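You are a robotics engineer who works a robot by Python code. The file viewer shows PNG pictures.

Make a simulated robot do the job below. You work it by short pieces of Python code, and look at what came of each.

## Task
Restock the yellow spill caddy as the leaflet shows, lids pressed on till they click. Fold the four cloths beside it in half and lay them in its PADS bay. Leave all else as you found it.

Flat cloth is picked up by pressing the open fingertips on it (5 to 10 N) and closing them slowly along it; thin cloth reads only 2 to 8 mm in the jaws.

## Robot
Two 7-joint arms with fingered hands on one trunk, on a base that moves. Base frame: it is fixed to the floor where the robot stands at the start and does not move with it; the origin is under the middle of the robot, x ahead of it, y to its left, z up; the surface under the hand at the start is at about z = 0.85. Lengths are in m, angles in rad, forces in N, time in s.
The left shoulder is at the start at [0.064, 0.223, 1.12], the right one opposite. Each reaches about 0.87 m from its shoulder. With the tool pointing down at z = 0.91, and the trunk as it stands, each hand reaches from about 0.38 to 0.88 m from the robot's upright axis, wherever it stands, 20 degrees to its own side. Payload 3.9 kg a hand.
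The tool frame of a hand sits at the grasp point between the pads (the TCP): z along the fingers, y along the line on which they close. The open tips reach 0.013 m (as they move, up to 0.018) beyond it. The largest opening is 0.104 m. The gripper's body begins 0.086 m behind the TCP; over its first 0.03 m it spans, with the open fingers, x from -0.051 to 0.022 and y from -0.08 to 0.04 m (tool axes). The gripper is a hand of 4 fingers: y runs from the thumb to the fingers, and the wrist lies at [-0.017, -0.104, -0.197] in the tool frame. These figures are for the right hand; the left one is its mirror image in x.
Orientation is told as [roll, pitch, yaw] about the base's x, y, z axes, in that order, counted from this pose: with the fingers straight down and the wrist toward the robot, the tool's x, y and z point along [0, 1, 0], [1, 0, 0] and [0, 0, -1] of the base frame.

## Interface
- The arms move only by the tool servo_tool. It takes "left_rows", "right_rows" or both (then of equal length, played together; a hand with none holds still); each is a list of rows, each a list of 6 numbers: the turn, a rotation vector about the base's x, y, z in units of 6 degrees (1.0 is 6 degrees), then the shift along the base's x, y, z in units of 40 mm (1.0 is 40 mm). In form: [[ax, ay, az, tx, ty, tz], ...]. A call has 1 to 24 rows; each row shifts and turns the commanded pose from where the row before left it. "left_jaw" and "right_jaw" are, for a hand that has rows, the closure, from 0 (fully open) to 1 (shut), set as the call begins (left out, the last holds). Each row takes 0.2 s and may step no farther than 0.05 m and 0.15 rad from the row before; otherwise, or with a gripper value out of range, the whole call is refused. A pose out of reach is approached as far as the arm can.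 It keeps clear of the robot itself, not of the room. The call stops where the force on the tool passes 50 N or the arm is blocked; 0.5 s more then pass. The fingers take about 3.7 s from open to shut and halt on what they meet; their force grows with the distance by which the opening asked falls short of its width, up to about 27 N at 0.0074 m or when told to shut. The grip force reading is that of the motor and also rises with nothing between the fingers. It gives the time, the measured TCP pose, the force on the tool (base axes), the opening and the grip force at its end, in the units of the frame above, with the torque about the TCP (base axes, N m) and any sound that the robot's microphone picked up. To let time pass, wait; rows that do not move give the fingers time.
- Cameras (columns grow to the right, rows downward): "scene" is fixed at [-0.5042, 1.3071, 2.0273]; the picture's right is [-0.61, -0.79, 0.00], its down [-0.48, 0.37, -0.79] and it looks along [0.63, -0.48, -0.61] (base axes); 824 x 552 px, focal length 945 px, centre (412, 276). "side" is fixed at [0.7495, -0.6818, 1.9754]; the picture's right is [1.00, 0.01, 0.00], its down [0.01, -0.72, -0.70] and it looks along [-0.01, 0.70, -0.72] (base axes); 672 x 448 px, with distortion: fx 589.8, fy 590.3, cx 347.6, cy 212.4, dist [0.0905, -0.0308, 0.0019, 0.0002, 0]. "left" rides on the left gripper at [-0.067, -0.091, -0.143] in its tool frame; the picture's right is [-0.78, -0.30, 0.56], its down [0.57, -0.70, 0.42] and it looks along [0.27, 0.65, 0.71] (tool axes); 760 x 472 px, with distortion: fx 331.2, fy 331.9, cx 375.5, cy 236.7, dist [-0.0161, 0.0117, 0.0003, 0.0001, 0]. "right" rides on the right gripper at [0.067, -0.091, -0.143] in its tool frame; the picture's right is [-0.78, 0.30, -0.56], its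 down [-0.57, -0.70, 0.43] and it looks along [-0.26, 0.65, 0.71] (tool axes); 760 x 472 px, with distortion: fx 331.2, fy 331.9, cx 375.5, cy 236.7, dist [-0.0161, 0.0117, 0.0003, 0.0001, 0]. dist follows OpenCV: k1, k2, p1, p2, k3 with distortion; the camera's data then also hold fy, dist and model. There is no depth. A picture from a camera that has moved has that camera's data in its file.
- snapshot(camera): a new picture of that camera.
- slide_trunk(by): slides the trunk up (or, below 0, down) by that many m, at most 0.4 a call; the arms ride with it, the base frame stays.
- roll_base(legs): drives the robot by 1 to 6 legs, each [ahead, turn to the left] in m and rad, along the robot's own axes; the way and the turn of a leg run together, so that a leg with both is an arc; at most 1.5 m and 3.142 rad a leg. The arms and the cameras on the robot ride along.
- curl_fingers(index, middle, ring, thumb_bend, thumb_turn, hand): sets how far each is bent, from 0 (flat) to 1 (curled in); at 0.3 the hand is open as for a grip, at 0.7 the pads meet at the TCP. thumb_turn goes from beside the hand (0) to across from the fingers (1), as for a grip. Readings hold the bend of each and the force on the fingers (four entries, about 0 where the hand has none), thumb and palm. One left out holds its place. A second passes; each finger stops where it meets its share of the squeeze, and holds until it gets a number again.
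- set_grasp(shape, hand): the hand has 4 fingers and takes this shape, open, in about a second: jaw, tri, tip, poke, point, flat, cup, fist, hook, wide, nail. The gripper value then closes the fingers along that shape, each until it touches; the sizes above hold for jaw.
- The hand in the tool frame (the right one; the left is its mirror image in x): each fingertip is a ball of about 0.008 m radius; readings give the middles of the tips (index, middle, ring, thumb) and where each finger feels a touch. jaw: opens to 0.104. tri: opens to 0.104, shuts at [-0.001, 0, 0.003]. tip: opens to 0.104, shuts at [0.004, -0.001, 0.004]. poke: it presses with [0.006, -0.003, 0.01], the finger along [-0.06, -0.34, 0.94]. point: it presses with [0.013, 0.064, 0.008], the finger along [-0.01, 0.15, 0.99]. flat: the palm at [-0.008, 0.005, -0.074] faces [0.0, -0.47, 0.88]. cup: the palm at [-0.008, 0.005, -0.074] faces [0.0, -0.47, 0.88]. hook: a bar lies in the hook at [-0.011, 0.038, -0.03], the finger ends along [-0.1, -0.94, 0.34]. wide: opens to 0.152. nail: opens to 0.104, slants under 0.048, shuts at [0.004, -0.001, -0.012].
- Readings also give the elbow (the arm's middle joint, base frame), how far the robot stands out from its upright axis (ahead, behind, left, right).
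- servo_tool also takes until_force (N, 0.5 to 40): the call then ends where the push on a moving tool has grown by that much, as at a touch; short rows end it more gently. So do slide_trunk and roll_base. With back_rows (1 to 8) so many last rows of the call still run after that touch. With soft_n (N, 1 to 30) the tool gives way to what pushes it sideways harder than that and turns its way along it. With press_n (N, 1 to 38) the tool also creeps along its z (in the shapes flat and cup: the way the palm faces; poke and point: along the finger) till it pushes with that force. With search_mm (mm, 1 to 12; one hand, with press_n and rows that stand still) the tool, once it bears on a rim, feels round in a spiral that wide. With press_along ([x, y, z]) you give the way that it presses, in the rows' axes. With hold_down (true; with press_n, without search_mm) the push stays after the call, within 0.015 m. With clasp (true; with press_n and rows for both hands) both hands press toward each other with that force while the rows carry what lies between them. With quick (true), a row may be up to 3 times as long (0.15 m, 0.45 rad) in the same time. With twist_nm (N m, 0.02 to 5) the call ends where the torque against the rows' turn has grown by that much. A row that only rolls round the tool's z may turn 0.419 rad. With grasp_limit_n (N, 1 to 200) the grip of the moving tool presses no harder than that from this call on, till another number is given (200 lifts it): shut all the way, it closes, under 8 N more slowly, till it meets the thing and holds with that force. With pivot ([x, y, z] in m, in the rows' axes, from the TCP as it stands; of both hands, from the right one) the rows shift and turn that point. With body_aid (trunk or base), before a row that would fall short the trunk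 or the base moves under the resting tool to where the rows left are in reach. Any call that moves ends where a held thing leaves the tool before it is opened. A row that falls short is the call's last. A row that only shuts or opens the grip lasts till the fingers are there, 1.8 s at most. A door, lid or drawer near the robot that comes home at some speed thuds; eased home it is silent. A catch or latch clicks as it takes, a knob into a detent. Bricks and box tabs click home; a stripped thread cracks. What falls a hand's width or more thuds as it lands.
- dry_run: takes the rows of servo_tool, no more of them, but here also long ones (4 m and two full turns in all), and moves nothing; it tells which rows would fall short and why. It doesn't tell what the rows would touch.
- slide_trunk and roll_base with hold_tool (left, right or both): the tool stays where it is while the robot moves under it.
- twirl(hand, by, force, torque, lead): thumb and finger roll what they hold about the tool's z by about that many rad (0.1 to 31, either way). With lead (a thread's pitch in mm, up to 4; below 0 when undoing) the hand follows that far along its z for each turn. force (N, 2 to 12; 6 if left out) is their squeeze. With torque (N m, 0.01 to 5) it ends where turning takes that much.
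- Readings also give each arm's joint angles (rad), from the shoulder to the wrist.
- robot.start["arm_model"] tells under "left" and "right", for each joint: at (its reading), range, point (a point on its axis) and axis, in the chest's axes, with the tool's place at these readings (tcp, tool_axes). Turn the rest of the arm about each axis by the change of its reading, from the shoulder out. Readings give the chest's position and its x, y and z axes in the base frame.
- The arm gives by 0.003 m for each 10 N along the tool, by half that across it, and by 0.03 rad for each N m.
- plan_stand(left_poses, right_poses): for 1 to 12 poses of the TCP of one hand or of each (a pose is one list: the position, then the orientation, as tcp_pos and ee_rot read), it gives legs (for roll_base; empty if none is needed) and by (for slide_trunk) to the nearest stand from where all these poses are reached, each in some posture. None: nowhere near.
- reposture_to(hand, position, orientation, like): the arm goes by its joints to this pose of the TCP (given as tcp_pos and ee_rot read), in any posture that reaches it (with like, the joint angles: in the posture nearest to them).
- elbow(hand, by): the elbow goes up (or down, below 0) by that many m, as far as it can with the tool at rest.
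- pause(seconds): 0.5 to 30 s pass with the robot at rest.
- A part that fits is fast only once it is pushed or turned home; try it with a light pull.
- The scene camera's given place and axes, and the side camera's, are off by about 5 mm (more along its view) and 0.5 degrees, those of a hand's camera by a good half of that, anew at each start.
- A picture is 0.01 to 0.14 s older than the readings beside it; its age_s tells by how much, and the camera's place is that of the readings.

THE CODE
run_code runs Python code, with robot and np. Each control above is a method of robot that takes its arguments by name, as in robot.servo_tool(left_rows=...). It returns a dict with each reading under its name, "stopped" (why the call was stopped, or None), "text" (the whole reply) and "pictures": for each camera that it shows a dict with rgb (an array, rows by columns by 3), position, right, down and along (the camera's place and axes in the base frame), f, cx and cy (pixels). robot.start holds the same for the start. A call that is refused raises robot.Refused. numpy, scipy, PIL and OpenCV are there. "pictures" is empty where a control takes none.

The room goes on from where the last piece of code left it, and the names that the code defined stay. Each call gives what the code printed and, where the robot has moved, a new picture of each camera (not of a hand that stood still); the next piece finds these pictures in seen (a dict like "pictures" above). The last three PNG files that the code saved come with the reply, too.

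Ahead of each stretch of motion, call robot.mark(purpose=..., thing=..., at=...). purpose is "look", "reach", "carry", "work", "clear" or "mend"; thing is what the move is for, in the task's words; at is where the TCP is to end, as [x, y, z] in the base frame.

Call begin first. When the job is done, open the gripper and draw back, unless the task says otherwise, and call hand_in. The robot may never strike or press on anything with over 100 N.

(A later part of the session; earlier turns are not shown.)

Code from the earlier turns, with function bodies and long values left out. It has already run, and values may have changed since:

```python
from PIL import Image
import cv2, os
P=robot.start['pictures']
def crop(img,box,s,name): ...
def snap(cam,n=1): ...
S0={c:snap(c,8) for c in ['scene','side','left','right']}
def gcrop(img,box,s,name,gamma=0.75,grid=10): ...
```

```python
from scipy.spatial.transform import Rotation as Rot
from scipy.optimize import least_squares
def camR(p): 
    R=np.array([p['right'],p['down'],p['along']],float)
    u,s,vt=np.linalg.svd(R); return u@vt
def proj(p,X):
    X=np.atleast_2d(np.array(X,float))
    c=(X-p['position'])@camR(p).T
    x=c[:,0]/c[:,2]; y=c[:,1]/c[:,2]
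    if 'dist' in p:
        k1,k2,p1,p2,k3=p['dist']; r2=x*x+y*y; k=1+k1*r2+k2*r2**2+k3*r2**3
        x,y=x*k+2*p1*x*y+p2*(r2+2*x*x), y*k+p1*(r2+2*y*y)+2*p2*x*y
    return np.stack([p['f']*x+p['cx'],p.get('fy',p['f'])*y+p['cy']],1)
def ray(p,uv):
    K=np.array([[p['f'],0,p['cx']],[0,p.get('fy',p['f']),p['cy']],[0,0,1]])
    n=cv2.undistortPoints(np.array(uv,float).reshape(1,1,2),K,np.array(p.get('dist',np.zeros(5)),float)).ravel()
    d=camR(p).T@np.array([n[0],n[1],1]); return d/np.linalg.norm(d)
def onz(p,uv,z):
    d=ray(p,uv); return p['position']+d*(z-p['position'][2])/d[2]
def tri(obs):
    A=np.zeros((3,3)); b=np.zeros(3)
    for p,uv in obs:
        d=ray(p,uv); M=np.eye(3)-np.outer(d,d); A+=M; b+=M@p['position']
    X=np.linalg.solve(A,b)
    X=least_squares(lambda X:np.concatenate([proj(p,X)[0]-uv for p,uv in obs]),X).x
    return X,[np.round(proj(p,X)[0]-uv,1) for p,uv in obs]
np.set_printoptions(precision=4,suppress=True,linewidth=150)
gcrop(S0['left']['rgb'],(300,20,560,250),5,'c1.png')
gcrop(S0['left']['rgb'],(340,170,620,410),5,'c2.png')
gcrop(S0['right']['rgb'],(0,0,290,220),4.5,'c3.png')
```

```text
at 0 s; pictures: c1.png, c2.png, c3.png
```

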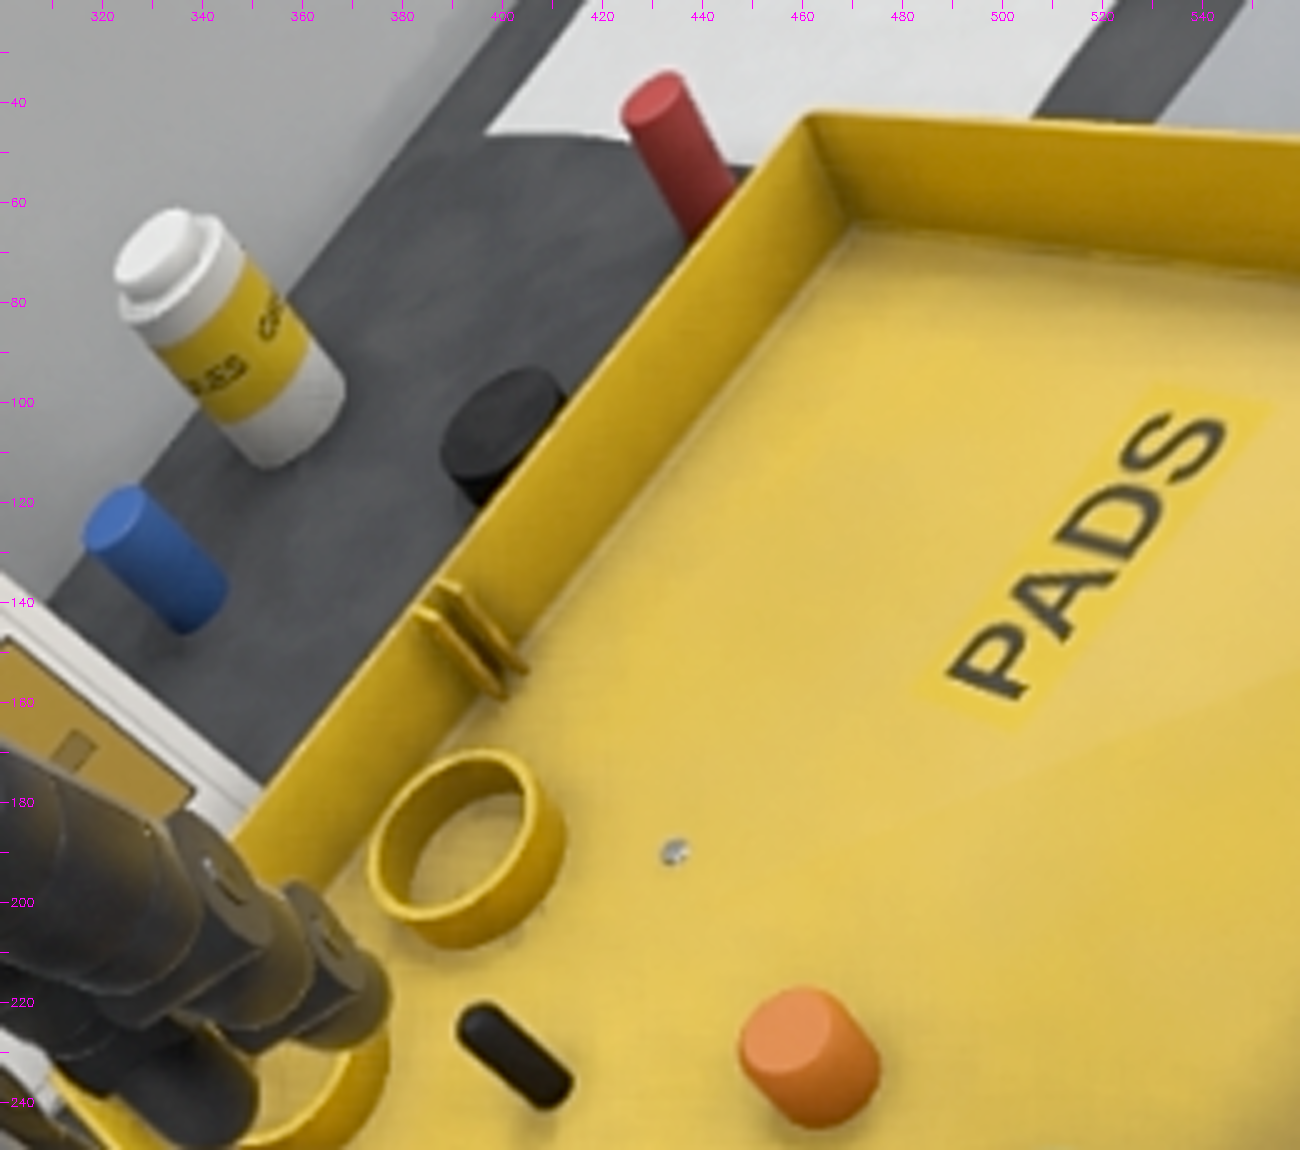

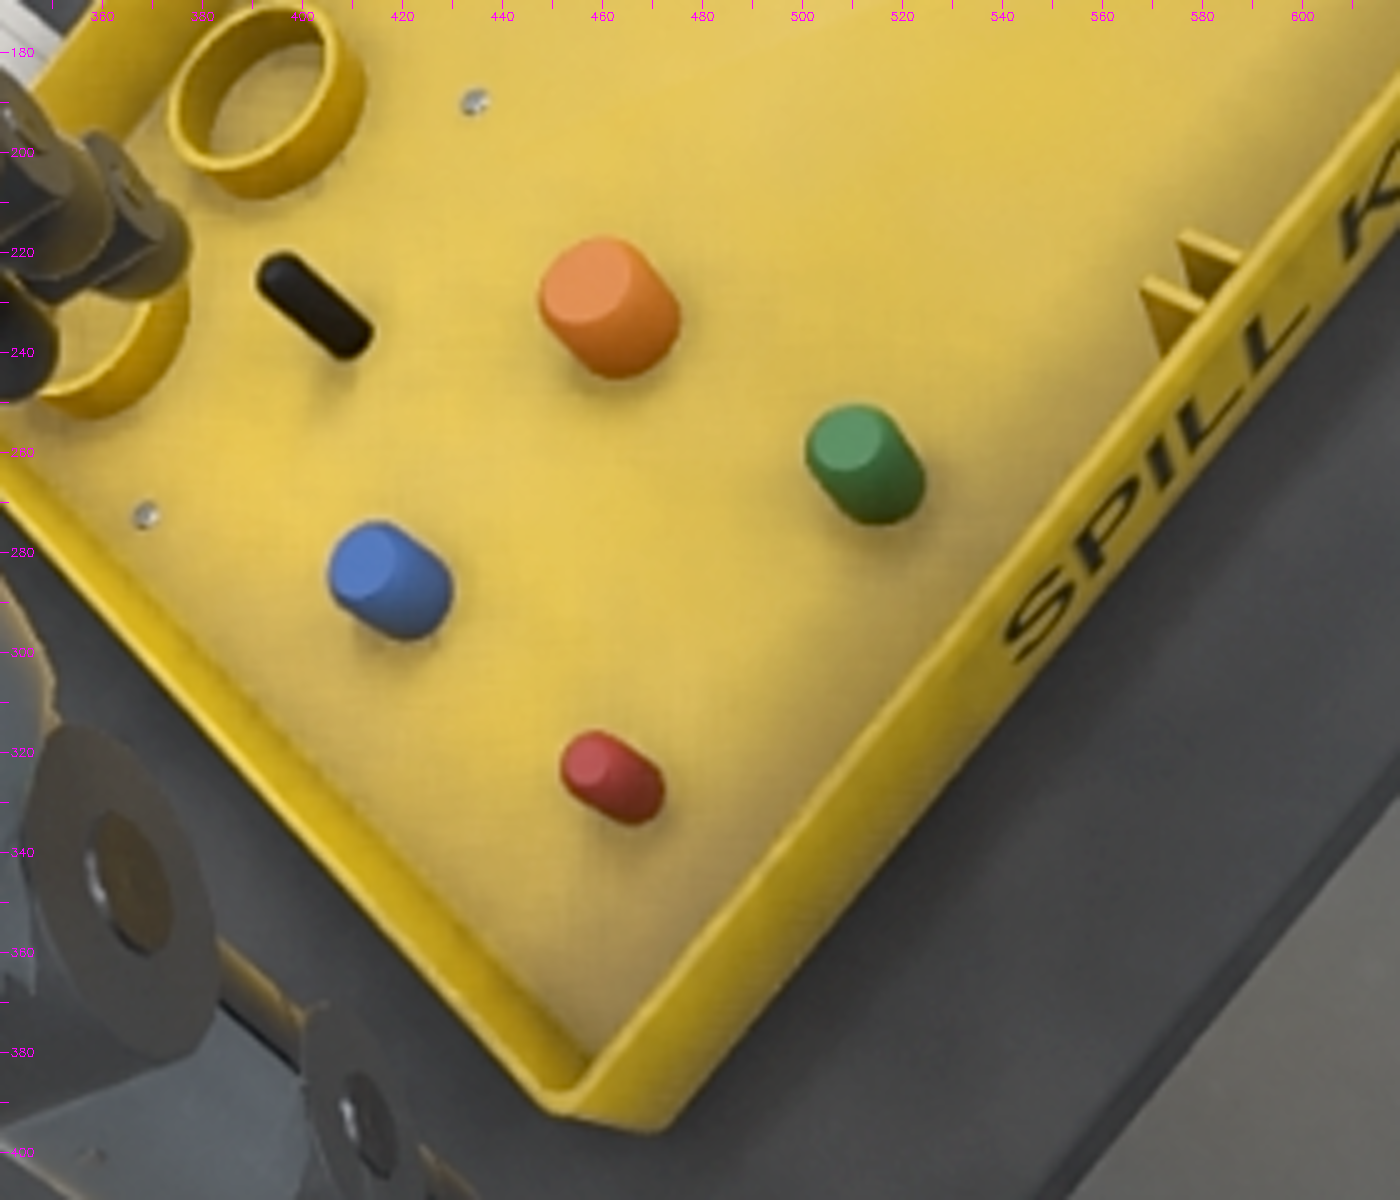

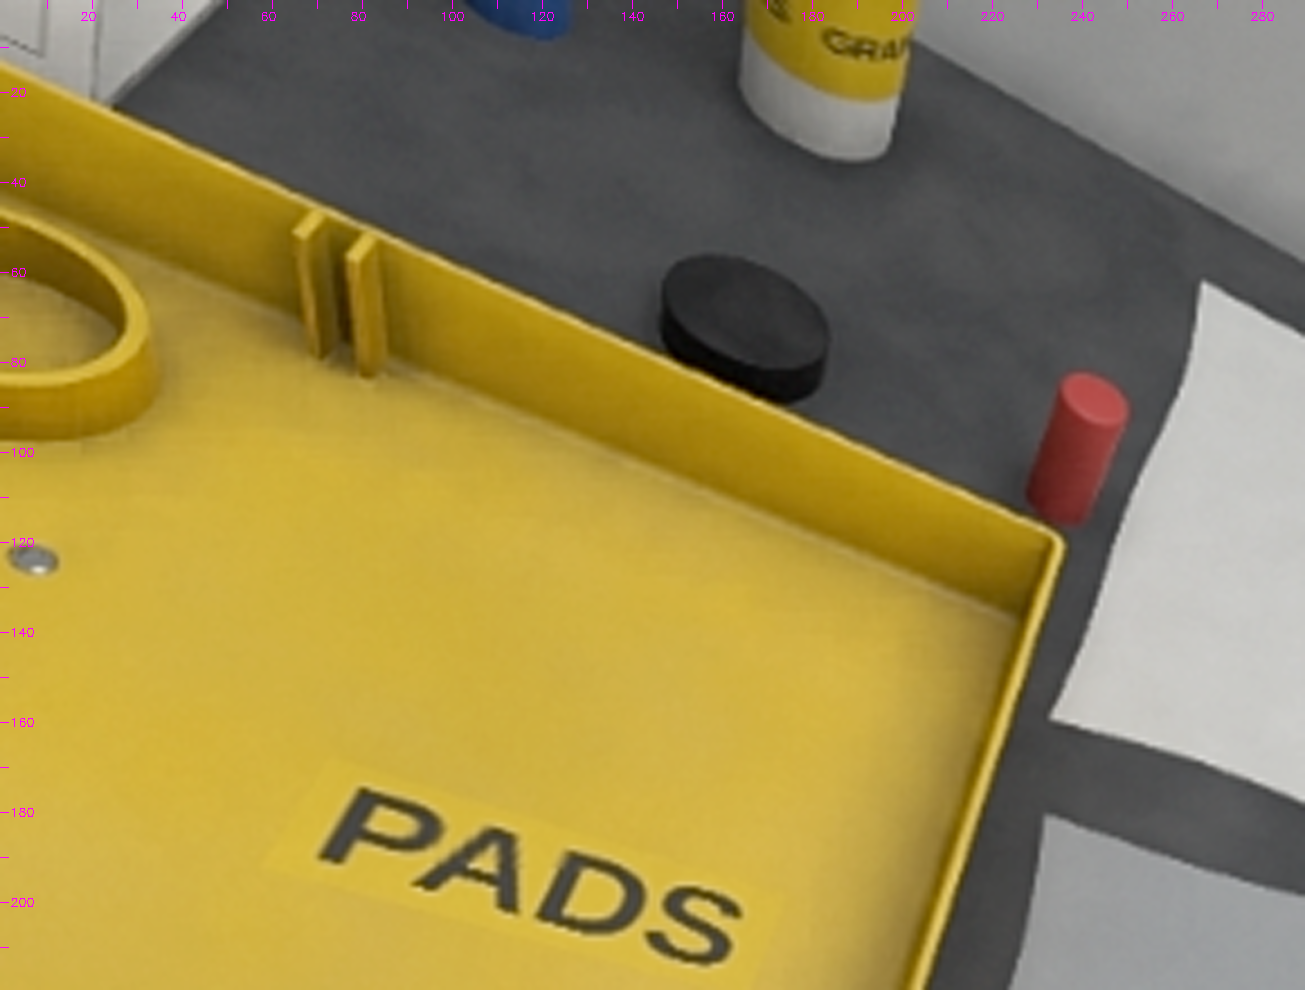

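```python
def C(x0,y0,s): return lambda X,Y: np.array([x0+X/s-0.5,y0+Y/s-0.5])
a=C(210,335,5); b=C(300,195,5); c=C(190,70,5); d=C(300,20,5); e=C(340,170,5); f=C(0,0,4.5)
OB={
'orS':{'scene':a(491,328),'side':c(387,241)},
'grS':{'scene':a(751,97),'side':c(433,388)},
'roll':{'scene':a(730,232),'side':c(268,233),'left':np.array([243.5,400.5])},
'lid1':{'scene':a(1033,349),'side':c(201,459)},
'divF':{'scene':a(62,368),'side':c(487,82)},
'jar2':{'scene':b(97,82),'side':c(1122,541),'left':d(155,247)},
'lid2':{'scene':b(380,302),'side':c(896,718),'left':d(503,425),'right':f(745,312)},
'rdS':{'scene':b(516,123),'side':c(964,812),'left':d(654,99),'right':f(1093,399)},
'blS':{'side':c(1010,506),'left':d(113,519)},
'FR':{'scene':b(647,174),'side':c(848,852),'left':d(808,115),'right':f(1060,541)},
'FL':{'scene':b(160,635),'side':c(623,410)},
'NL':{'scene':b(863,925),'side':c(98,537),'left':e(558,1108)},
'NR':{'side':c(251,1024),'left':np.array([724.5,56.]),'right':np.array([168.,329.])},
'ringA':{'scene':b(450,545),'side':c(613,603),'left':d(453,835)},
'ringB':{'scene':b(338,659),'side':c(568,510)},
'scr1':{'scene':b(612,582),'side':c(532,689),'left':d(675,852),'right':f(33,559)},
'scr2':{'side':c(459,524),'left':e(146,515)},
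'bkP':{'scene':b(556,621),'side':c(459,562),'left':d(478,1022)},
'orP':{'scene':b(754,650),'side':c(368,663),'left':d(787,1034)},
'grP':{'scene':b(919,714),'left':e(846,442)},
'blP':{'scene':b(647,770),'side':c(330,563),'left':e(362,567)},
'rdP':{'scene':b(815,840),'side':c(202,594),'left':e(587,760)},
'wFL':{'scene':b(250,81),'left':d(485,134),'right':f(1202,281),'side':np.array([443.5,236.5])},
'wNL':{'side':c(792,954),'right':f(1049,718)},
'gFL':{'side':c(724,986),'right':f(1046,814)},
'gNL':{'side':c(207,1122),'right':np.array([171.5,367.])},
}
for k,o in OB.items():
    X,r=tri([(S0[cn],uv) for cn,uv in o.items()]); print(k,X,r)
def adj(p,v):
    q=dict(p); R=Rot.from_rotvec(v[:3]).as_matrix()
    q['position']=p['position']+v[3:6]
    for kk in ['right','down','along']: q[kk]=R@p[kk]
    return q
cams=['scene','side','left','right']; names=list(OB)
X0=np.array([tri([(S0[cn],uv) for cn,uv in OB[k].items()])[0] for k in names])
sig={'scene':(0.006,0.005),'side':(0.006,0.005),'left':(0.005,0.003),'right':(0.005,0.003)}
def res(v):
    cs={cn:adj(S0[cn],v[6*i:6*i+6]) for i,cn in enumerate(cams)}
    X=v[24:].reshape(-1,3); r=[]
    for k,x in zip(names,X):
        for cn,uv in OB[k].items(): r+=list((proj(cs[cn],x)[0]-uv)/0.4)
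    for i,cn in enumerate(cams):
        r+=list(v[6*i:6*i+3]/sig[cn][0])+list(v[6*i+3:6*i+6]/sig[cn][1])
    return np.array(r)
sol=least_squares(res,np.r_[np.zeros(24),X0.ravel()],loss='soft_l1')
print(sol.x[:24].reshape(4,6)); 
CS={cn:adj(S0[cn],sol.x[6*i:6*i+6]) for i,cn in enumerate(cams)}
ADJ={cn:sol.x[6*i:6*i+6] for i,cn in enumerate(cams)}
W=dict(zip(names,sol.x[24:].reshape(-1,3)))
for k in names: print(k,W[k],[np.round(proj(CS[cn],W[k])[0]-uv,1).tolist() for cn,uv in OB[k].items()])
```

```text
orS [0.4956 0.757  0.9025] [array([0.6, 0.4]), array([ 0.9, -0.8])]
grS [0.5364 0.6216 0.902 ] [array([0.8, 0.5]), array([ 1.2, -1. ])]
roll [0.4381 0.6954 0.9506] [array([1.7, 2.1]), array([ 0.7, -0. ]), array([-1.1, -1. ])]
lid1 [0.404  0.5979 0.8679] [array([0.9, 0.5]), array([ 1.3, -1. ])]
divF [0.5454 0.8886 0.9254] [array([0.3, 0.2]), array([ 0.4, -0.4])]
jar2 [0.9145 0.4562 0.9373] [array([1.7, 1.4]), array([ 1.6, -0.5]), array([-1. , -0.1])]
lid2 [0.8011 0.3936 0.8613] [array([2.2, 1.5]), array([2.7, 1.4]), array([ 0.2, -1. ]), array([-1.3, -1.3])]
rdS [0.832  0.2978 0.8962] [array([2.5, 1.2]), array([2.8, 0.8]), array([ 0.4, -0.6]), array([-1.6, -1.4])]
blS [0.857  0.5235 0.8993] [array([-0.,  0.]), array([-0., -0.])]
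FR [0.7747 0.2726 0.8913] [array([2.2, 0.9]), array([2.8, 1.7]), array([ 0.8, -0.9]), array([-2.1, -1.7])]
FL [0.6449 0.6092 0.8977] [array([0.9, 0.6]), array([ 1.2, -1.1])]
NL [0.3674 0.5022 0.8966] [array([1.9, 1.2]), array([ 1.6, -1.5]), array([-0.3, -0.3])]
NR [0.4969 0.1654 0.8918] [array([2.4, 1.2]), array([ 0.8, -0.2]), array([-1.2, -0.8])]
ringA [0.645  0.4738 0.8715] [array([1.8, 1.4]), array([1.3, 0. ]), array([-1.2, -0.4])]
ringB [0.6161 0.5497 0.8746] [array([0.9, 0.6]), array([ 1.2, -1. ])]
scr1 [0.6086 0.4233 0.8499] [array([1.5, 1.9]), array([3.2, 1.7]), array([ 0.9, -1.6]), array([-1.2, -1. ])]
scr2 [0.5507 0.5554 0.8566] [array([ 0.3, -0.6]), array([0.3, 0.1])]
bkP [0.563  0.4847 0.8926] [array([2. , 1.7]), array([ 1.5, -0.4]), array([-1. , -0.6])]
orP [0.5189 0.4251 0.8771] [array([2. , 1.7]), array([ 1.5, -1.1]), array([-0.6, -0.6])]
grP [0.4531 0.4004 0.8782] [array([2.1, 1.6]), array([-1. , -0.8])]
blP [0.4891 0.5002 0.8787] [array([1.9, 1.9]), array([ 1., -1.]), array([-0.7, -0.9])]
rdP [0.4243 0.4746 0.8788] [array([2.1, 1.3]), array([ 1.4, -0.9]), array([-0.6, -0.4])]
wFL [0.9899 0.33   0.8471] [array([2.1, 1.4]), array([ 0.7, -0.6]), array([-1.2, -1.7]), array([2.1, 0.4])]
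wNL [0.741  0.2416 0.8572] [array([ 0.1, -0.1]), array([0. , 0.1])]
gFL [0.7086 0.2218 0.8576] [array([ 0.2, -0.4]), array([0. , 0.2])]
gNL [0.4744 0.1398 0.8588] [array([ 1.7, -0.8]), array([0. , 0.8])]
[[ 0.0011 -0.0009 -0.008  -0.0005  0.0044 -0.0001]
 [-0.0018  0.0008  0.0008  0.0057  0.0032 -0.0022]
 [ 0.0045 -0.0021 -0.0007  0.0003 -0.0052 -0.0002]
 [ 0.0006 -0.0008  0.0014 -0.0017  0.0005  0.0011]]
orS [0.4969 0.7529 0.8987] [[-0.1, -0.0], [-0.1, 0.1]]
grS [0.5371 0.6171 0.8985] [[-0.1, -0.0], [-0.1, 0.1]]
roll [0.4392 0.6928 0.9494] [[0.1, 0.6], [-0.6, -0.1], [-0.1, -0.4]]
lid1 [0.4043 0.5942 0.8637] [[-0.1, -0.0], [-0.1, 0.1]]
divF [0.5474 0.8844 0.9219] [[-0.1, -0.1], [-0.2, 0.2]]
jar2 [0.9139 0.4505 0.9379] [[0.2, 0.1], [0.2, -0.0], [-0.1, 0.0]]
lid2 [0.7975 0.3915 0.8645] [[0.3, 0.1], [-0.1, 0.3], [-0.6, 0.1], [0.1, -0.0]]
rdS [0.8288 0.2957 0.8986] [[0.2, -0.2], [0.0, 0.1], [-0.3, 0.1], [0.0, 0.1]]
blS [0.8605 0.5197 0.8995] [[-0.0, 0.0], [-0.0, -0.0]]
FR [0.7719 0.2706 0.8933] [[-0.2, -0.5], [0.0, 1.0], [0.1, -0.1], [-0.5, -0.1]]
FL [0.6456 0.604  0.8947] [[0.0, 0.0], [0.0, -0.0]]
NL [0.3688 0.4993 0.8931] [[-0.2, -0.1], [0.4, -0.7], [0.2, 0.1]]
NR [0.4951 0.1648 0.8948] [[-0.7, 0.0], [0.1, 0.1], [0.1, -0.3]]
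ringA [0.6459 0.4693 0.8705] [[0.1, -0.2], [-0.0, 0.6], [-0.2, 0.1]]
ringB [0.6165 0.5447 0.8715] [[-0.1, -0.1], [-0.2, 0.1]]
scr1 [0.6053 0.4213 0.8537] [[0.0, -0.1], [0.3, 0.4], [-0.0, -0.1], [-0.1, 0.1]]
scr2 [0.5545 0.5532 0.8543] [[0.1, -0.3], [0.1, 0.0]]
bkP [0.5641 0.4805 0.8913] [[0.2, 0.0], [0.2, 0.1], [-0.1, 0.0]]
orP [0.5201 0.421  0.8753] [[-0.0, 0.0], [0.2, -0.3], [0.1, 0.0]]
grP [0.4544 0.3961 0.875 ] [[0.1, 0.1], [-0.0, -0.0]]
blP [0.4905 0.4965 0.8766] [[-0.0, 0.4], [-0.2, -0.4], [0.1, -0.2]]
rdP [0.4259 0.4712 0.8756] [[0.0, -0.1], [0.2, -0.0], [0.1, 0.1]]
wFL [0.9868 0.3273 0.8496] [[-0.3, 0.4], [0.4, -0.0], [0.4, -0.2], [-0.2, -0.2]]
wNL [0.7451 0.2444 0.8516] [[0.1, -0.1], [0.0, 0.1]]
gFL [0.7124 0.2243 0.8517] [[0.2, -0.3], [0.0, 0.2]]
gNL [0.4747 0.1409 0.8525] [[0.2, -0.1], [0.0, 0.1]]
at 0 s; pictures: none, as the robot has not moved
```

```python
def ortho(p,xr,yr,z,res=0.001):
    xs=np.arange(xr[1],xr[0],-res); ys=np.arange(yr[1],yr[0],-res)
    Y,X=np.meshgrid(ys,xs)
    pts=np.stack([X.ravel(),Y.ravel(),np.full(X.size,z)],1)
    uv=proj(p,pts).astype(np.float32)
    dep=((pts-p['position'])@camR(p)[2]); uv[dep<0.02]=-10
    im=cv2.remap((255*(p['rgb']/255.)**0.75).astype(np.uint8),uv[:,0].reshape(X.shape),uv[:,1].reshape(X.shape),cv2.INTER_CUBIC)
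    im=np.ascontiguousarray(im)
    st=0.1 if res>=0.0008 else 0.02
    for y in np.arange(np.ceil(yr[0]/st)*st,yr[1],st):
        u=int((yr[1]-y)/res); cv2.line(im,(u,0),(u,10),(255,0,255),1); cv2.putText(im,'%.2f'%y,(u-15,22),cv2.FONT_HERSHEY_SIMPLEX,0.4,(255,0,255),1)
        for x in np.arange(np.ceil(xr[0]/st)*st,xr[1],st):
            v=int((xr[1]-x)/res); cv2.drawMarker(im,(u,v),(255,0,255),cv2.MARKER_CROSS,5,1)
    for x in np.arange(np.ceil(xr[0]/st)*st,xr[1],st):
        v=int((xr[1]-x)/res); cv2.putText(im,'%.2f'%x,(2,v+4),cv2.FONT_HERSHEY_SIMPLEX,0.4,(255,0,255),1)
    return im
Image.fromarray(ortho(CS['scene'],(0.15,1.3),(-0.45,1.1),0.851)).save('c1.png')
Image.fromarray(ortho(CS['side'],(0.15,1.3),(-0.45,1.1),0.851)).save('c2.png')
g=C(100,155,4.5)
src=np.float32([g(47,581),g(790,49),g(1113,655),g(470,1268)])
H=cv2.getPerspectiveTransform(src,np.float32([[0,0],[1400,0],[1400,1000],[0,1000]]))
Image.fromarray(cv2.warpPerspective((255*(S0['scene']['rgb']/255.)**0.7).astype(np.uint8),H,(1400,1000),flags=cv2.INTER_LANCZOS4)).save('c3.png')
h=C(285,5,6)
LF=[tri([(CS['scene'],s),(CS['side'],h(*t))]) for s,t in zip(src,[(332,66),(673,535),(343,1076),(73,568)])]
for l in LF: print(l)
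```

```text
(array([0.714 , 0.9639, 1.1146]), [array([0.1, 0.1]), array([ 0.2, -0.2])])
(array([0.8643, 0.5691, 1.1143]), [array([0.2, 0.1]), array([ 0.2, -0.2])])
(array([0.7246, 0.5165, 0.8523]), [array([-0., -0.]), array([-0.,  0.])])
(array([0.5724, 0.9137, 0.8534]), [array([0.1, 0. ]), array([ 0.1, -0.1])])
at 0 s; pictures: c1.png, c2.png, c3.png
```

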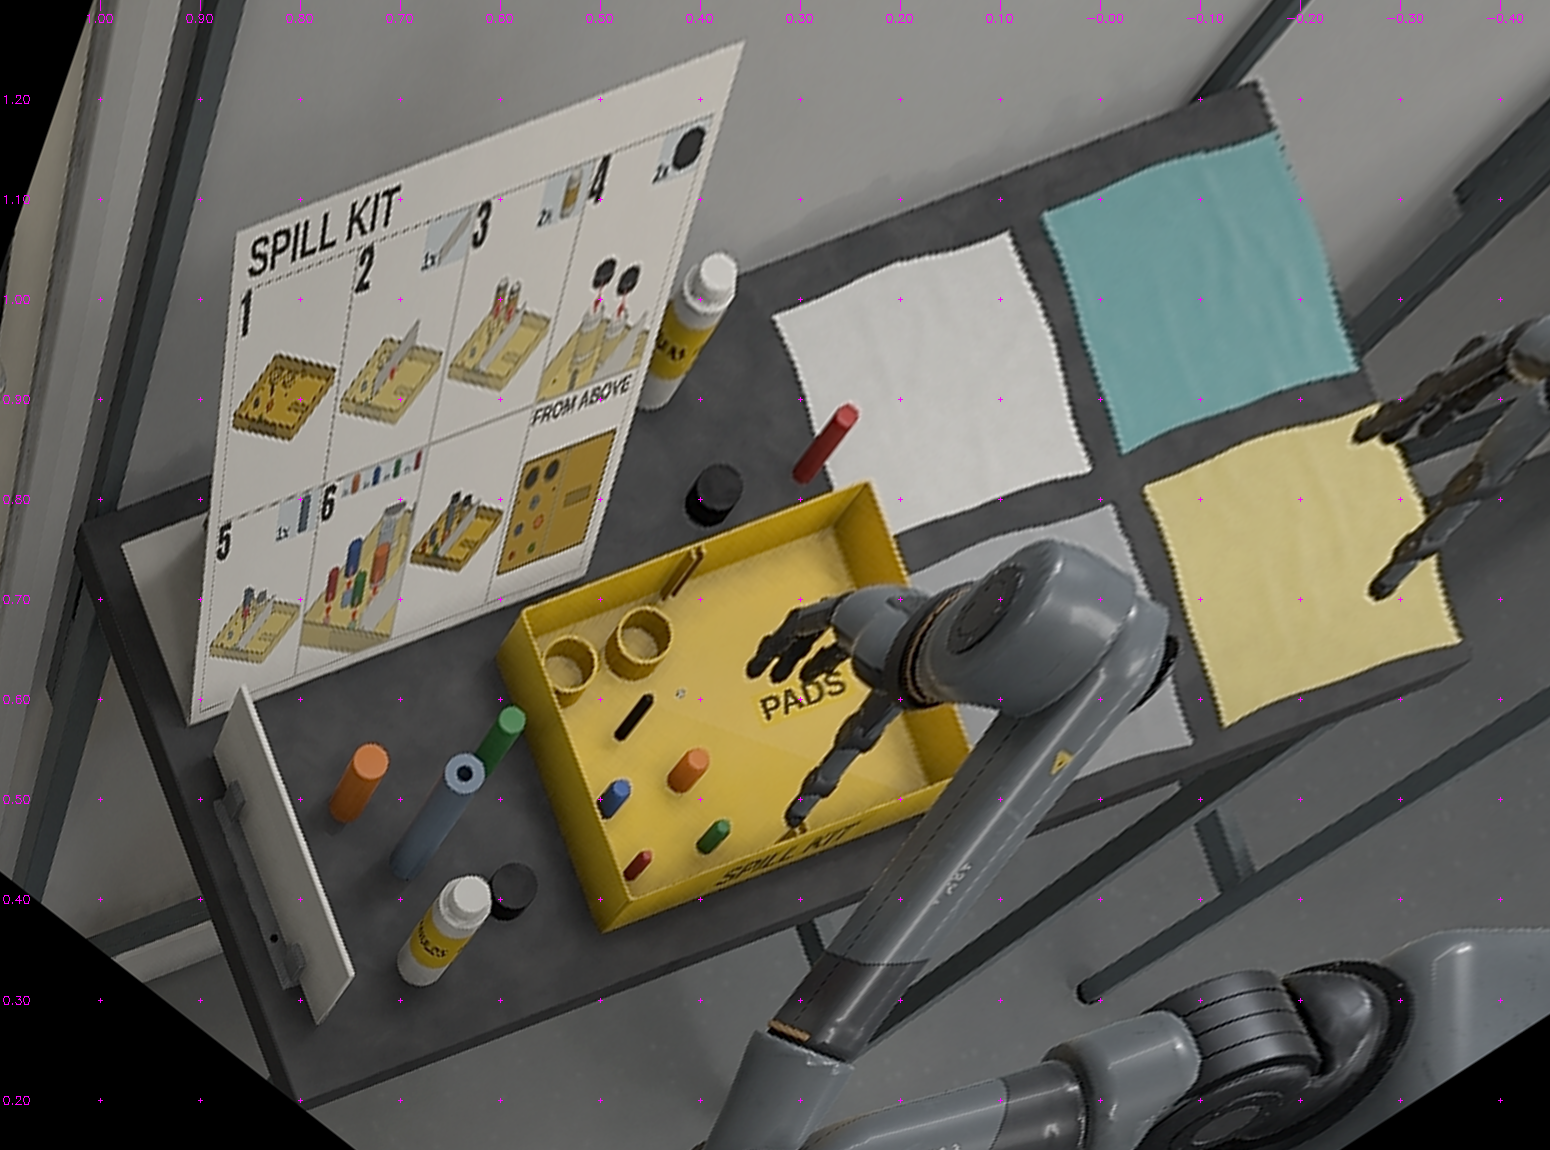

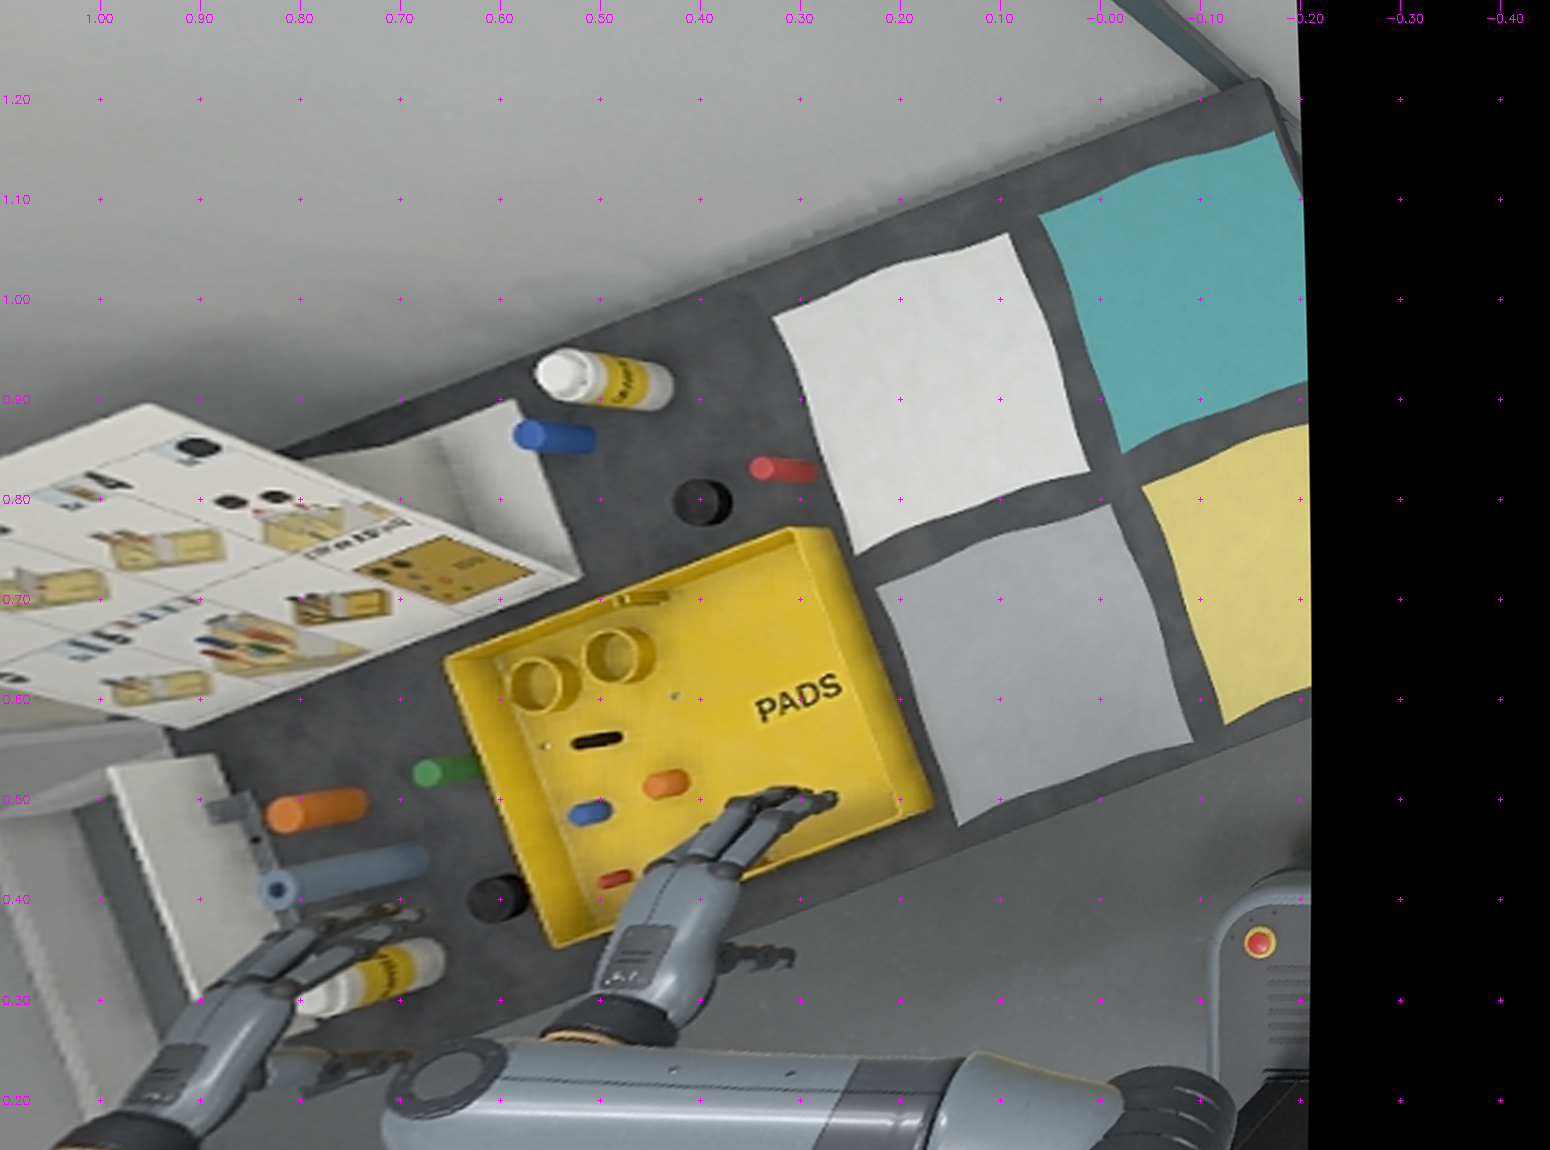

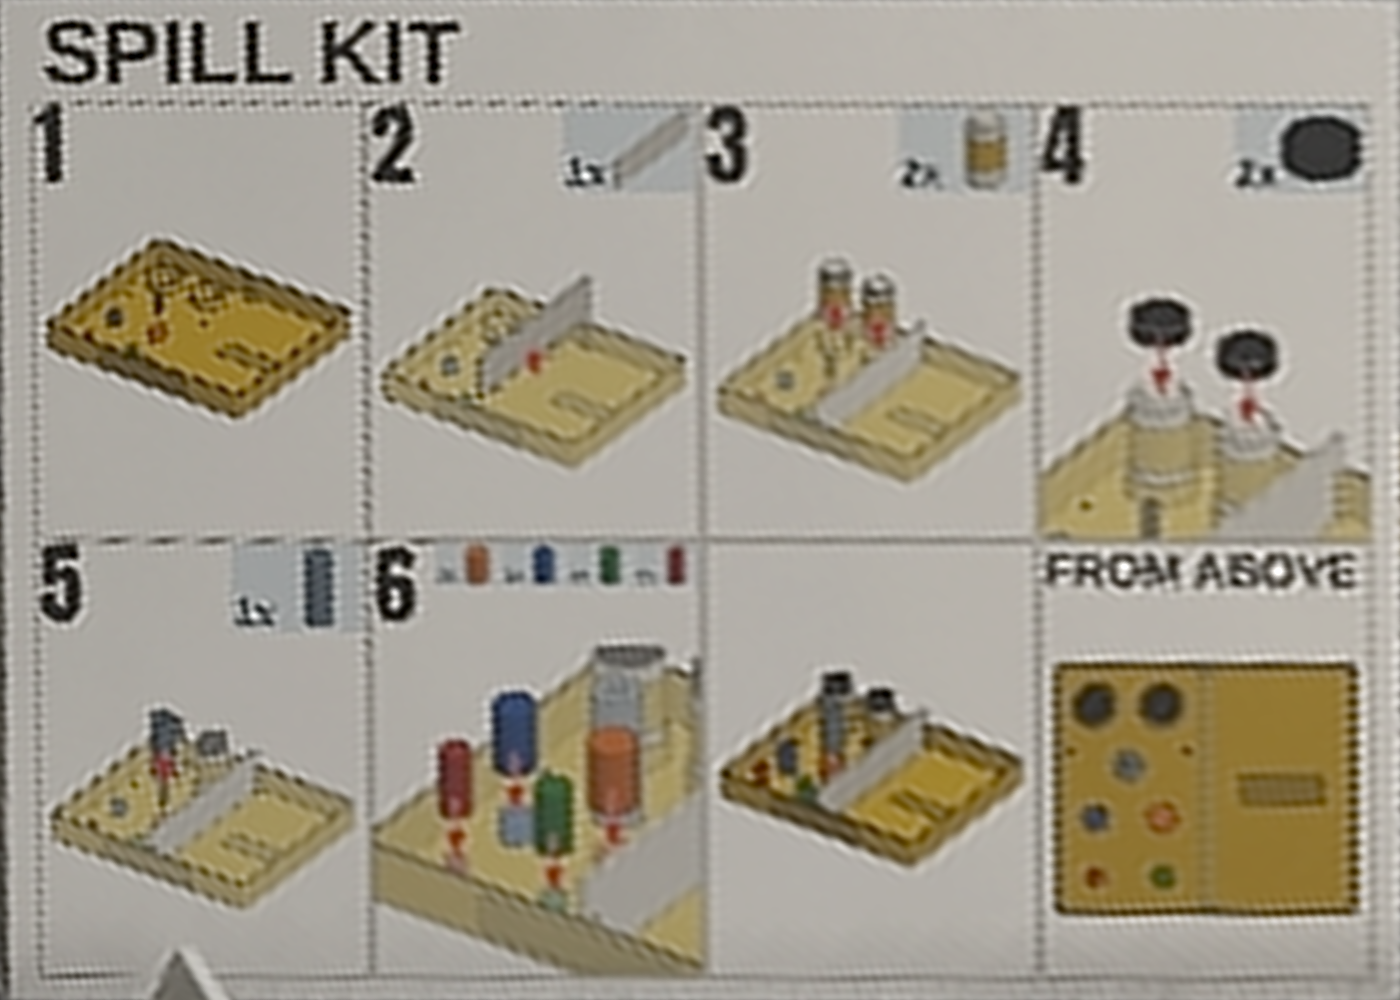

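```python
from scipy.ndimage import map_coordinates, gaussian_filter1d
TH=np.radians(20.7)
RT=Rot.from_euler('z',TH).as_matrix()
def B(u,v=None,z=None):
    p=np.array(u,float) if v is None else np.array([u,v,z],float)
    return p@RT.T
def T(p): return np.array(p,float)@RT
def gimg(p):
    if '_g' not in p: p['_g']=(255*(p['rgb']/255.)**0.75)
    return p['_g']
def find_edges(p,uv,n,half=2.5,prior=2.0):
    g=gimg(p); s=np.arange(-half-1,half+1.01,0.2)
    t=np.stack([-n[:,1],n[:,0]],1)
    prof=0
    for o in (-0.7,0,0.7):
        P=uv[:,None,:]+n[:,None,:]*s[None,:,None]+t[:,None,:]*o
        prof=prof+np.stack([map_coordinates(g[:,:,k],[P[...,1],P[...,0]],order=1,mode='nearest') for k in range(3)],-1)/3
    gr=np.linalg.norm(gaussian_filter1d(prof,2.5,axis=1,order=1),axis=2)/0.2
    w=gr*np.exp(-0.5*(s/prior)**2)[None]*(np.abs(s)<=half)[None]
    ismax=np.zeros_like(gr,bool); ismax[:,1:-1]=(gr[:,1:-1]>=gr[:,:-2])&(gr[:,1:-1]>=gr[:,2:])
    w=w*ismax
    i=np.clip(w.argmax(1),1,len(s)-2); k=np.arange(len(uv))
    y0,y1,y2=gr[k,i-1],gr[k,i],gr[k,i+1]
    den=y0-2*y1+y2; off=np.where(np.abs(den)>1e-9,0.5*(y0-y2)/np.where(np.abs(den)>1e-9,den,1),0)
    dd=s[i]+np.clip(off,-1,1)*0.2
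    H_,W_=g.shape[:2]
    ok=(w.max(1)>0)&(uv[:,0]>3)&(uv[:,0]<W_-4)&(uv[:,1]>3)&(uv[:,1]<H_-4)
    return dd,np.where(ok,y1,0)
def circ(c,r,ang,ax=None):
    if ax is None: e1,e2=np.array([1.,0,0]),np.array([0,1.,0])
    else:
        e1=np.array([1.,0,0])-ax*ax[0]; e1/=np.linalg.norm(e1); e2=np.cross(ax,e1)
    return np.array(c)+r*(np.cos(ang)[:,None]*e1+np.sin(ang)[:,None]*e2)
def cyl_curves(p,c,r,h,ax=None,parts='tsb',n=24):
    # c: centre of the bottom (base frame). returns a list of polylines
    a3=np.array([0,0,1.]) if ax is None else ax
    c=np.array(c,float); dv=p['position']-c
    e1=np.array([1.,0,0])-a3*a3[0]; e1/=np.linalg.norm(e1); e2=np.cross(a3,e1)
    a0=np.arctan2(dv@e2,dv@e1); al=np.arccos(min(0.99,r/np.hypot(dv@e1,dv@e2)))
    out=[]
    if 't' in parts: out.append(circ(c+h*a3,r,a0+np.linspace(0,2*np.pi,n+1),ax))
    if 'f' in parts: out.append(circ(c+h*a3,r,a0+np.linspace(al,2*np.pi-al,n//2+1),ax))
    if 'n' in parts: out.append(circ(c+h*a3,r,a0+np.linspace(-al,al,n//2+1),ax))
    if 'b' in parts: out.append(circ(c,r,a0+np.linspace(-al,al,n//2+1),ax))
    for sg,ch in ((-1,'l'),(1,'r')):
        if 's' in parts or ch in parts:
            q=circ(c,r,np.array([a0+sg*al]),ax)[0]; out.append(q+np.linspace(0.04,0.96,n//2+1)[:,None]*h*a3)
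    return out
def seg(a_,b_,n=12): return np.array(a_,float)+np.linspace(0,1,n+1)[:,None]*(np.array(b_,float)-np.array(a_,float))
def mids(p,curves):
    U=[];N=[]
    for cv in curves:
        q=proj(p,cv); t=np.diff(q,axis=0); t/=np.linalg.norm(t,axis=1,keepdims=True)+1e-9
        U.append(proj(p,(cv[1:]+cv[:-1])/2)); N.append(np.stack([t[:,1],-t[:,0]],1))
    return np.concatenate(U),np.concatenate(N)
def fit(model,x0,views,sigma,halves=(3,2,1.5,1.2),gmin=4,masks=None,ret=False):
    # model(x,view index,picture)->curves
    x=np.array(x0,float); x0=x.copy(); sigma=np.array(sigma,float)
    for half in halves:
        data=[]
        for i,p in enumerate(views):
            uv,n=mids(p,model(x,i,p)); dd,st=find_edges(p,uv,n,half,half*0.8)
            w=np.clip((st-gmin)/gmin,0,1)
            if masks is not None and masks[i] is not None:
                m=masks[i]; w=w*m[np.clip(uv[:,1].round().astype(int),0,m.shape[0]-1),np.clip(uv[:,0].round().astype(int),0,m.shape[1]-1)]
            data.append((uv+n*dd[:,None],n,w))
        def rs(z):
            xx=x0+z*sigma; r=[]
            for i,p in enumerate(views):
                uv,_=mids(p,model(xx,i,p)); e,n,w=data[i]; r.append(((uv-e)*n).sum(1)*w/0.3)
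            return np.concatenate(r+[z])
        so=least_squares(rs,(x-x0)/sigma,loss='cauchy',diff_step=None,x_scale=1.0); x=x0+so.x*sigma
    r=so.fun[:-len(x)]; nz=np.concatenate([d_[2] for d_ in data])>0.5
    q=(int(nz.sum()),round(float(np.median(np.abs(r[nz]))*0.3),2) if nz.any() else -1)
    return (x,q)
def overlay(p,curves,s=6,pad=14,box=None,cols=None):
    Q=[proj(p,cv) for cv in curves]; A=np.concatenate(Q) if Q else None
    H_,W_=p['rgb'].shape[:2]
    if box is None: box=(int(max(0,A[:,0].min()-pad)),int(max(0,A[:,1].min()-pad)),int(min(W_,A[:,0].max()+pad)),int(min(H_,A[:,1].max()+pad)))
    x0,y0,x1,y1=box
    im=np.ascontiguousarray(cv2.resize(gimg(p)[y0:y1,x0:x1].astype(np.uint8),None,fx=s,fy=s,interpolation=cv2.INTER_CUBIC))
    for j,q in enumerate(Q):
        col=(0,255,255) if cols is None else cols[j]
        cv2.polylines(im,[np.round(((q-[x0,y0]+0.5)*s-0.5)*16).astype(np.int32)],False,col,1,cv2.LINE_AA,4)
    return im
def sheet(ims,name,wmax=1500):
    rows=[];cur=[];w=0
    for im in ims:
        if w+im.shape[1]>wmax and cur: rows.append(cur);cur=[];w=0
        cur.append(im);w+=im.shape[1]+4
    rows.append(cur)
    Wd=max(sum(i.shape[1]+4 for i in r) for r in rows); Ht=sum(max(i.shape[0] for i in r)+4 for r in rows)
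    out=np.zeros((Ht,Wd,3),np.uint8); y=0
    for r in rows:
        x=0
        for im in r: out[y:y+im.shape[0],x:x+im.shape[1]]=im; x+=im.shape[1]+4
        y+=max(i.shape[0] for i in r)+4
    Image.fromarray(out).save(name)
ZT=0.8505; ZF=0.8535
CY={}
spec={'orS':(0.0175,ZT,['scene','side']),'grS':(0.0125,ZT,['scene','side']),'blS':(0.015,ZT,['side','left']),'rdS':(0.0105,ZT,['scene','side','left','right']),
'roll':(0.018,ZT,['scene','side']),'lid1':(0.022,ZT,['scene','side']),'lid2':(0.022,ZT,['scene','side','right']),
'bkP':(0.0055,ZF,['scene','side','left']),'orP':(0.0125,ZF,['scene','side','left']),'blP':(0.01,ZF,['scene','side','left']),'grP':(0.0085,ZF,['scene','left']),'rdP':(0.006,ZF,['scene','side','left']),
'ringA':(0.028,ZF,['scene','side','left']),'ringB':(0.028,ZF,['scene','side'])}
ims=[]
for k,(r,zb,cn) in spec.items():
    parts='sb' if k.endswith('P') else 'tsb'
    m=lambda x,i,p: cyl_curves(p,[x[0],x[1],zb],x[2],x[3]-zb,parts=parts)
    x,q=fit(m,[W[k][0],W[k][1],r,W[k][2]],[CS[n] for n in cn],[0.003,0.003,0.003,0.003])
    CY[k]=x; print(k,'uv',T([x[0],x[1],0])[:2],'r %.4f top %.4f'%(x[2],x[3]),q)
    for n in cn: ims.append(overlay(CS[n],cyl_curves(CS[n],[x[0],x[1],zb],x[2],x[3]-zb),s=5,pad=6))
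sheet(ims,'c1.png')
```

```text
orS uv [0.7307 0.5287] r 0.0167 top 0.8984 (120, 0.14)
grS uv [0.7202 0.3876] r 0.0128 top 0.8983 (108, 0.14)
blS uv [0.9886 0.1814] r 0.0148 top 0.8993 (119, 0.16)
rdS uv [ 0.8806 -0.0169] r 0.0108 top 0.8985 (232, 0.21)
roll uv [0.6567 0.4915] r 0.0181 top 0.9493 (111, 0.15)
lid1 uv [0.5879 0.4132] r 0.0232 top 0.8644 (115, 0.18)
lid2 uv [0.8849 0.0836] r 0.0229 top 0.8647 (180, 0.18)
bkP uv [0.6975 0.2506] r 0.0063 top 0.8913 (108, 0.1)
orP uv [0.6344 0.2101] r 0.0132 top 0.8753 (108, 0.08)
blP uv [0.6345 0.2907] r 0.0111 top 0.8766 (108, 0.11)
grP uv [0.5643 0.2099] r 0.0092 top 0.8750 (72, 0.1)
rdP uv [0.5643 0.2905] r 0.0072 top 0.8756 (108, 0.11)
ringA uv [0.7689 0.211 ] r 0.0269 top 0.8697 (176, 0.36)
ringB uv [0.769  0.2895] r 0.0262 top 0.8693 (115, 0.28)
at 0 s; pictures: c1.png
```

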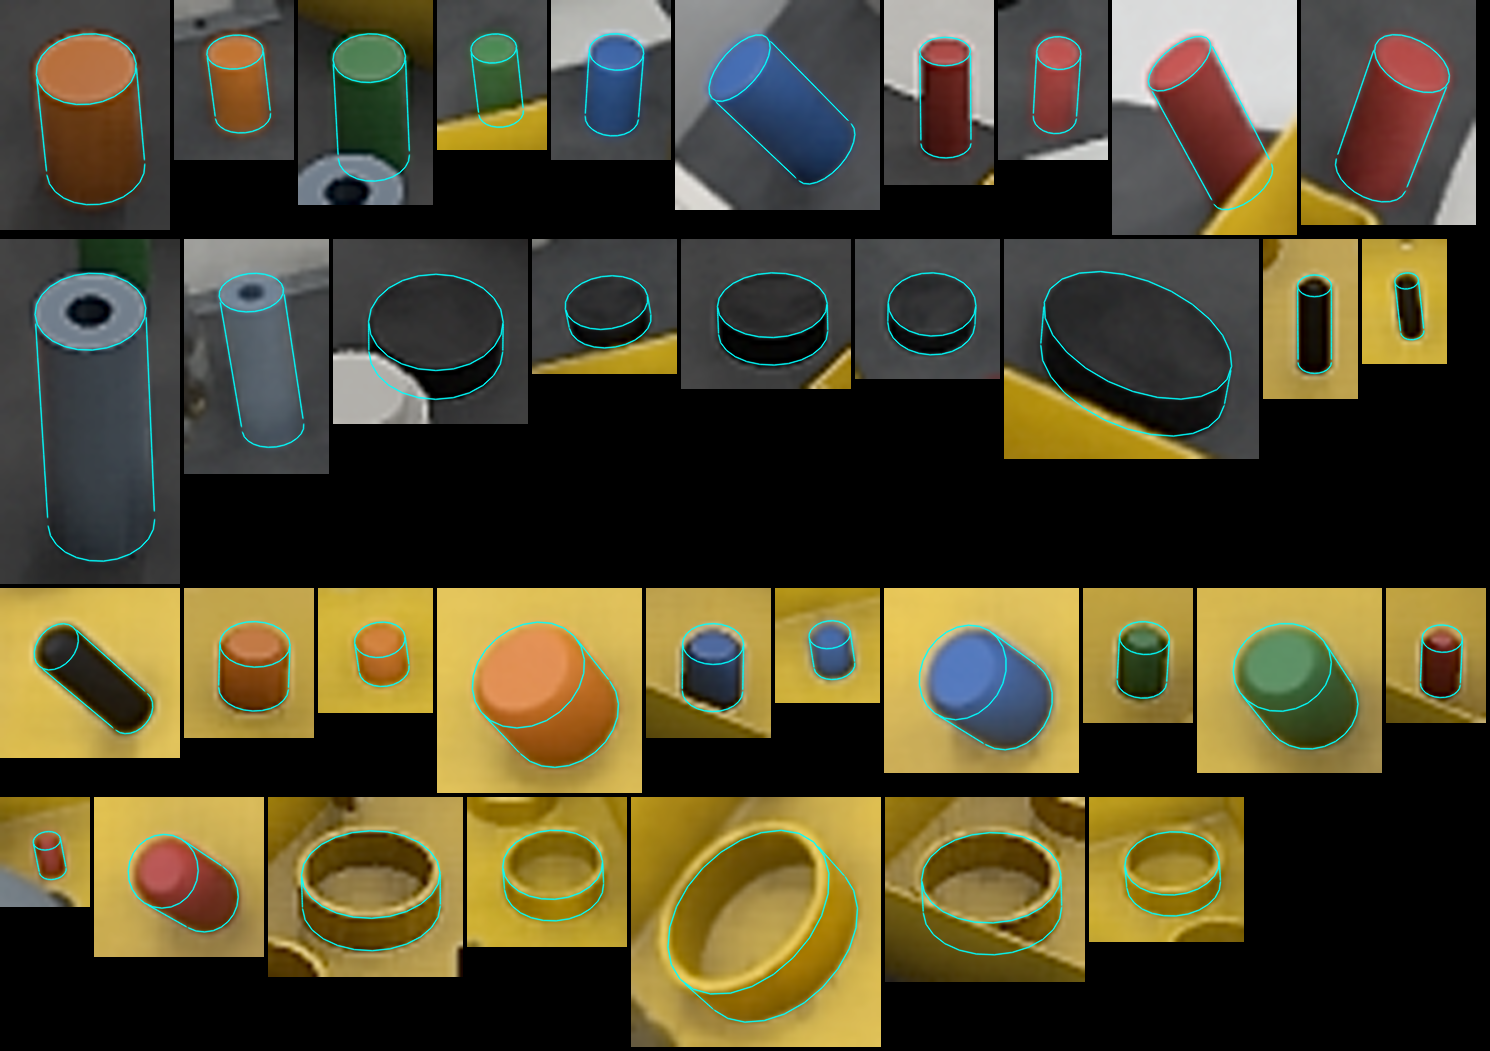

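```python
def jar_curves(p,c,R=0.0228,h1=0.076,r=0.016,h2=0.087,ax=None):
    a3=np.array([0,0,1.]) if ax is None else ax
    return cyl_curves(p,c,R,h1,ax,parts='sbn')+cyl_curves(p,np.array(c)+h1*a3,r,h2-h1,ax,parts='t')
j1=onz(CS['scene'],a(951,416),0.9375); print(T(j1))
ims=[]
for k,c0,cn in [('jar1',j1,['scene','side']),('jar2',W['jar2'],['scene','side','left','right'])]:
    m=lambda x,i,p: jar_curves(p,[x[0],x[1],ZT],*x[2:])
    x,q=fit(m,[c0[0],c0[1],0.0228,0.076,0.016,0.087],[CS[n] for n in cn],[0.003]*6); CY[k]=x
    print(k,T([x[0],x[1],0]),x[2:],q)
    for n in cn: ims.append(overlay(CS[n],m(x,0,CS[n]),s=7,pad=6))
sheet(ims,'c1.png')
# divider
for nm,uv in [('far top',a(62,368)),('near top',a(808,722))]: print(nm,T(onz(CS['scene'],uv,0.9219)))
def box_curves(c,yaw,L,t,h,roll=0,pitch=0):
    R=Rot.from_euler('xyz',[roll,pitch,yaw]).as_matrix()
    return lambda a_,b_: seg(np.array(c)+R@(np.array(a_)*[L/2,t/2,h]),np.array(c)+R@(np.array(b_)*[L/2,t/2,h]),16)
def div_curves(p,c,yaw,L,t,h,roll=0,pitch=0):
    E=box_curves(c,yaw,L,t,h,roll,pitch); R=Rot.from_euler('xyz',[roll,pitch,yaw]).as_matrix()
    dv=R.T@(p['position']-c); s=np.sign(dv[1]); e=np.sign(dv[0])
    return [E([-1,1,1],[1,1,1]),E([-1,-1,1],[1,-1,1]),E([-1,s,0],[1,s,0]),E([-e,s,0],[-e,s,1]),E([e,-s,0],[e,-s,1])]
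m=lambda x,i,p: div_curves(p,B(x[0],x[1],x[2]),TH+x[3],x[4],x[5],x[6])
x,q=fit(m,[0.68,0.634,0.853,0,0.29,0.006,0.069],[CS['scene'],CS['side']],[0.004,0.003,0.003,0.02,0.005,0.002,0.004]); print(x,q); DV=x
sheet([overlay(CS[n],m(x,0,CS[n]),s=7,pad=10) for n in ['scene','side']],'c2.png')
ims=[]
for n,pt in [('left',B(0.81,0.16,0.875)),('right',B(0.81,0.16,0.875)),('scene',B(0.81,0.16,0.875)),('side',B(0.81,0.16,0.875)),('left',B(0.53,0.16,0.885)),('scene',B(0.53,0.16,0.885))]:
    u_,v_=proj(CS[n],pt)[0].astype(int); ims.append(overlay(CS[n],[],s=10,box=(u_-22,v_-22,u_+22,v_+22))); print(n,u_-22,v_-22)
sheet(ims,'c3.png',1340)
```

```text
[0.5571 0.5149 0.9375]
jar1 [0.5572 0.5154 0.    ] [0.0241 0.0763 0.017  0.0875] (133, 0.14)
jar2 [1.0146 0.0986 0.    ] [0.024  0.0771 0.0171 0.0882] (233, 0.23)
far top [0.8243 0.6339 0.9219]
near top [0.5351 0.632  0.9219]
[ 0.6788  0.6352  0.8536 -0.0005  0.2919  0.0053  0.0698] (149, 0.12)
left 372 126
right 50 43
scene 364 259
side 310 176
left 552 207
scene 490 302
at 0 s; pictures: c1.png, c2.png, c3.png
```

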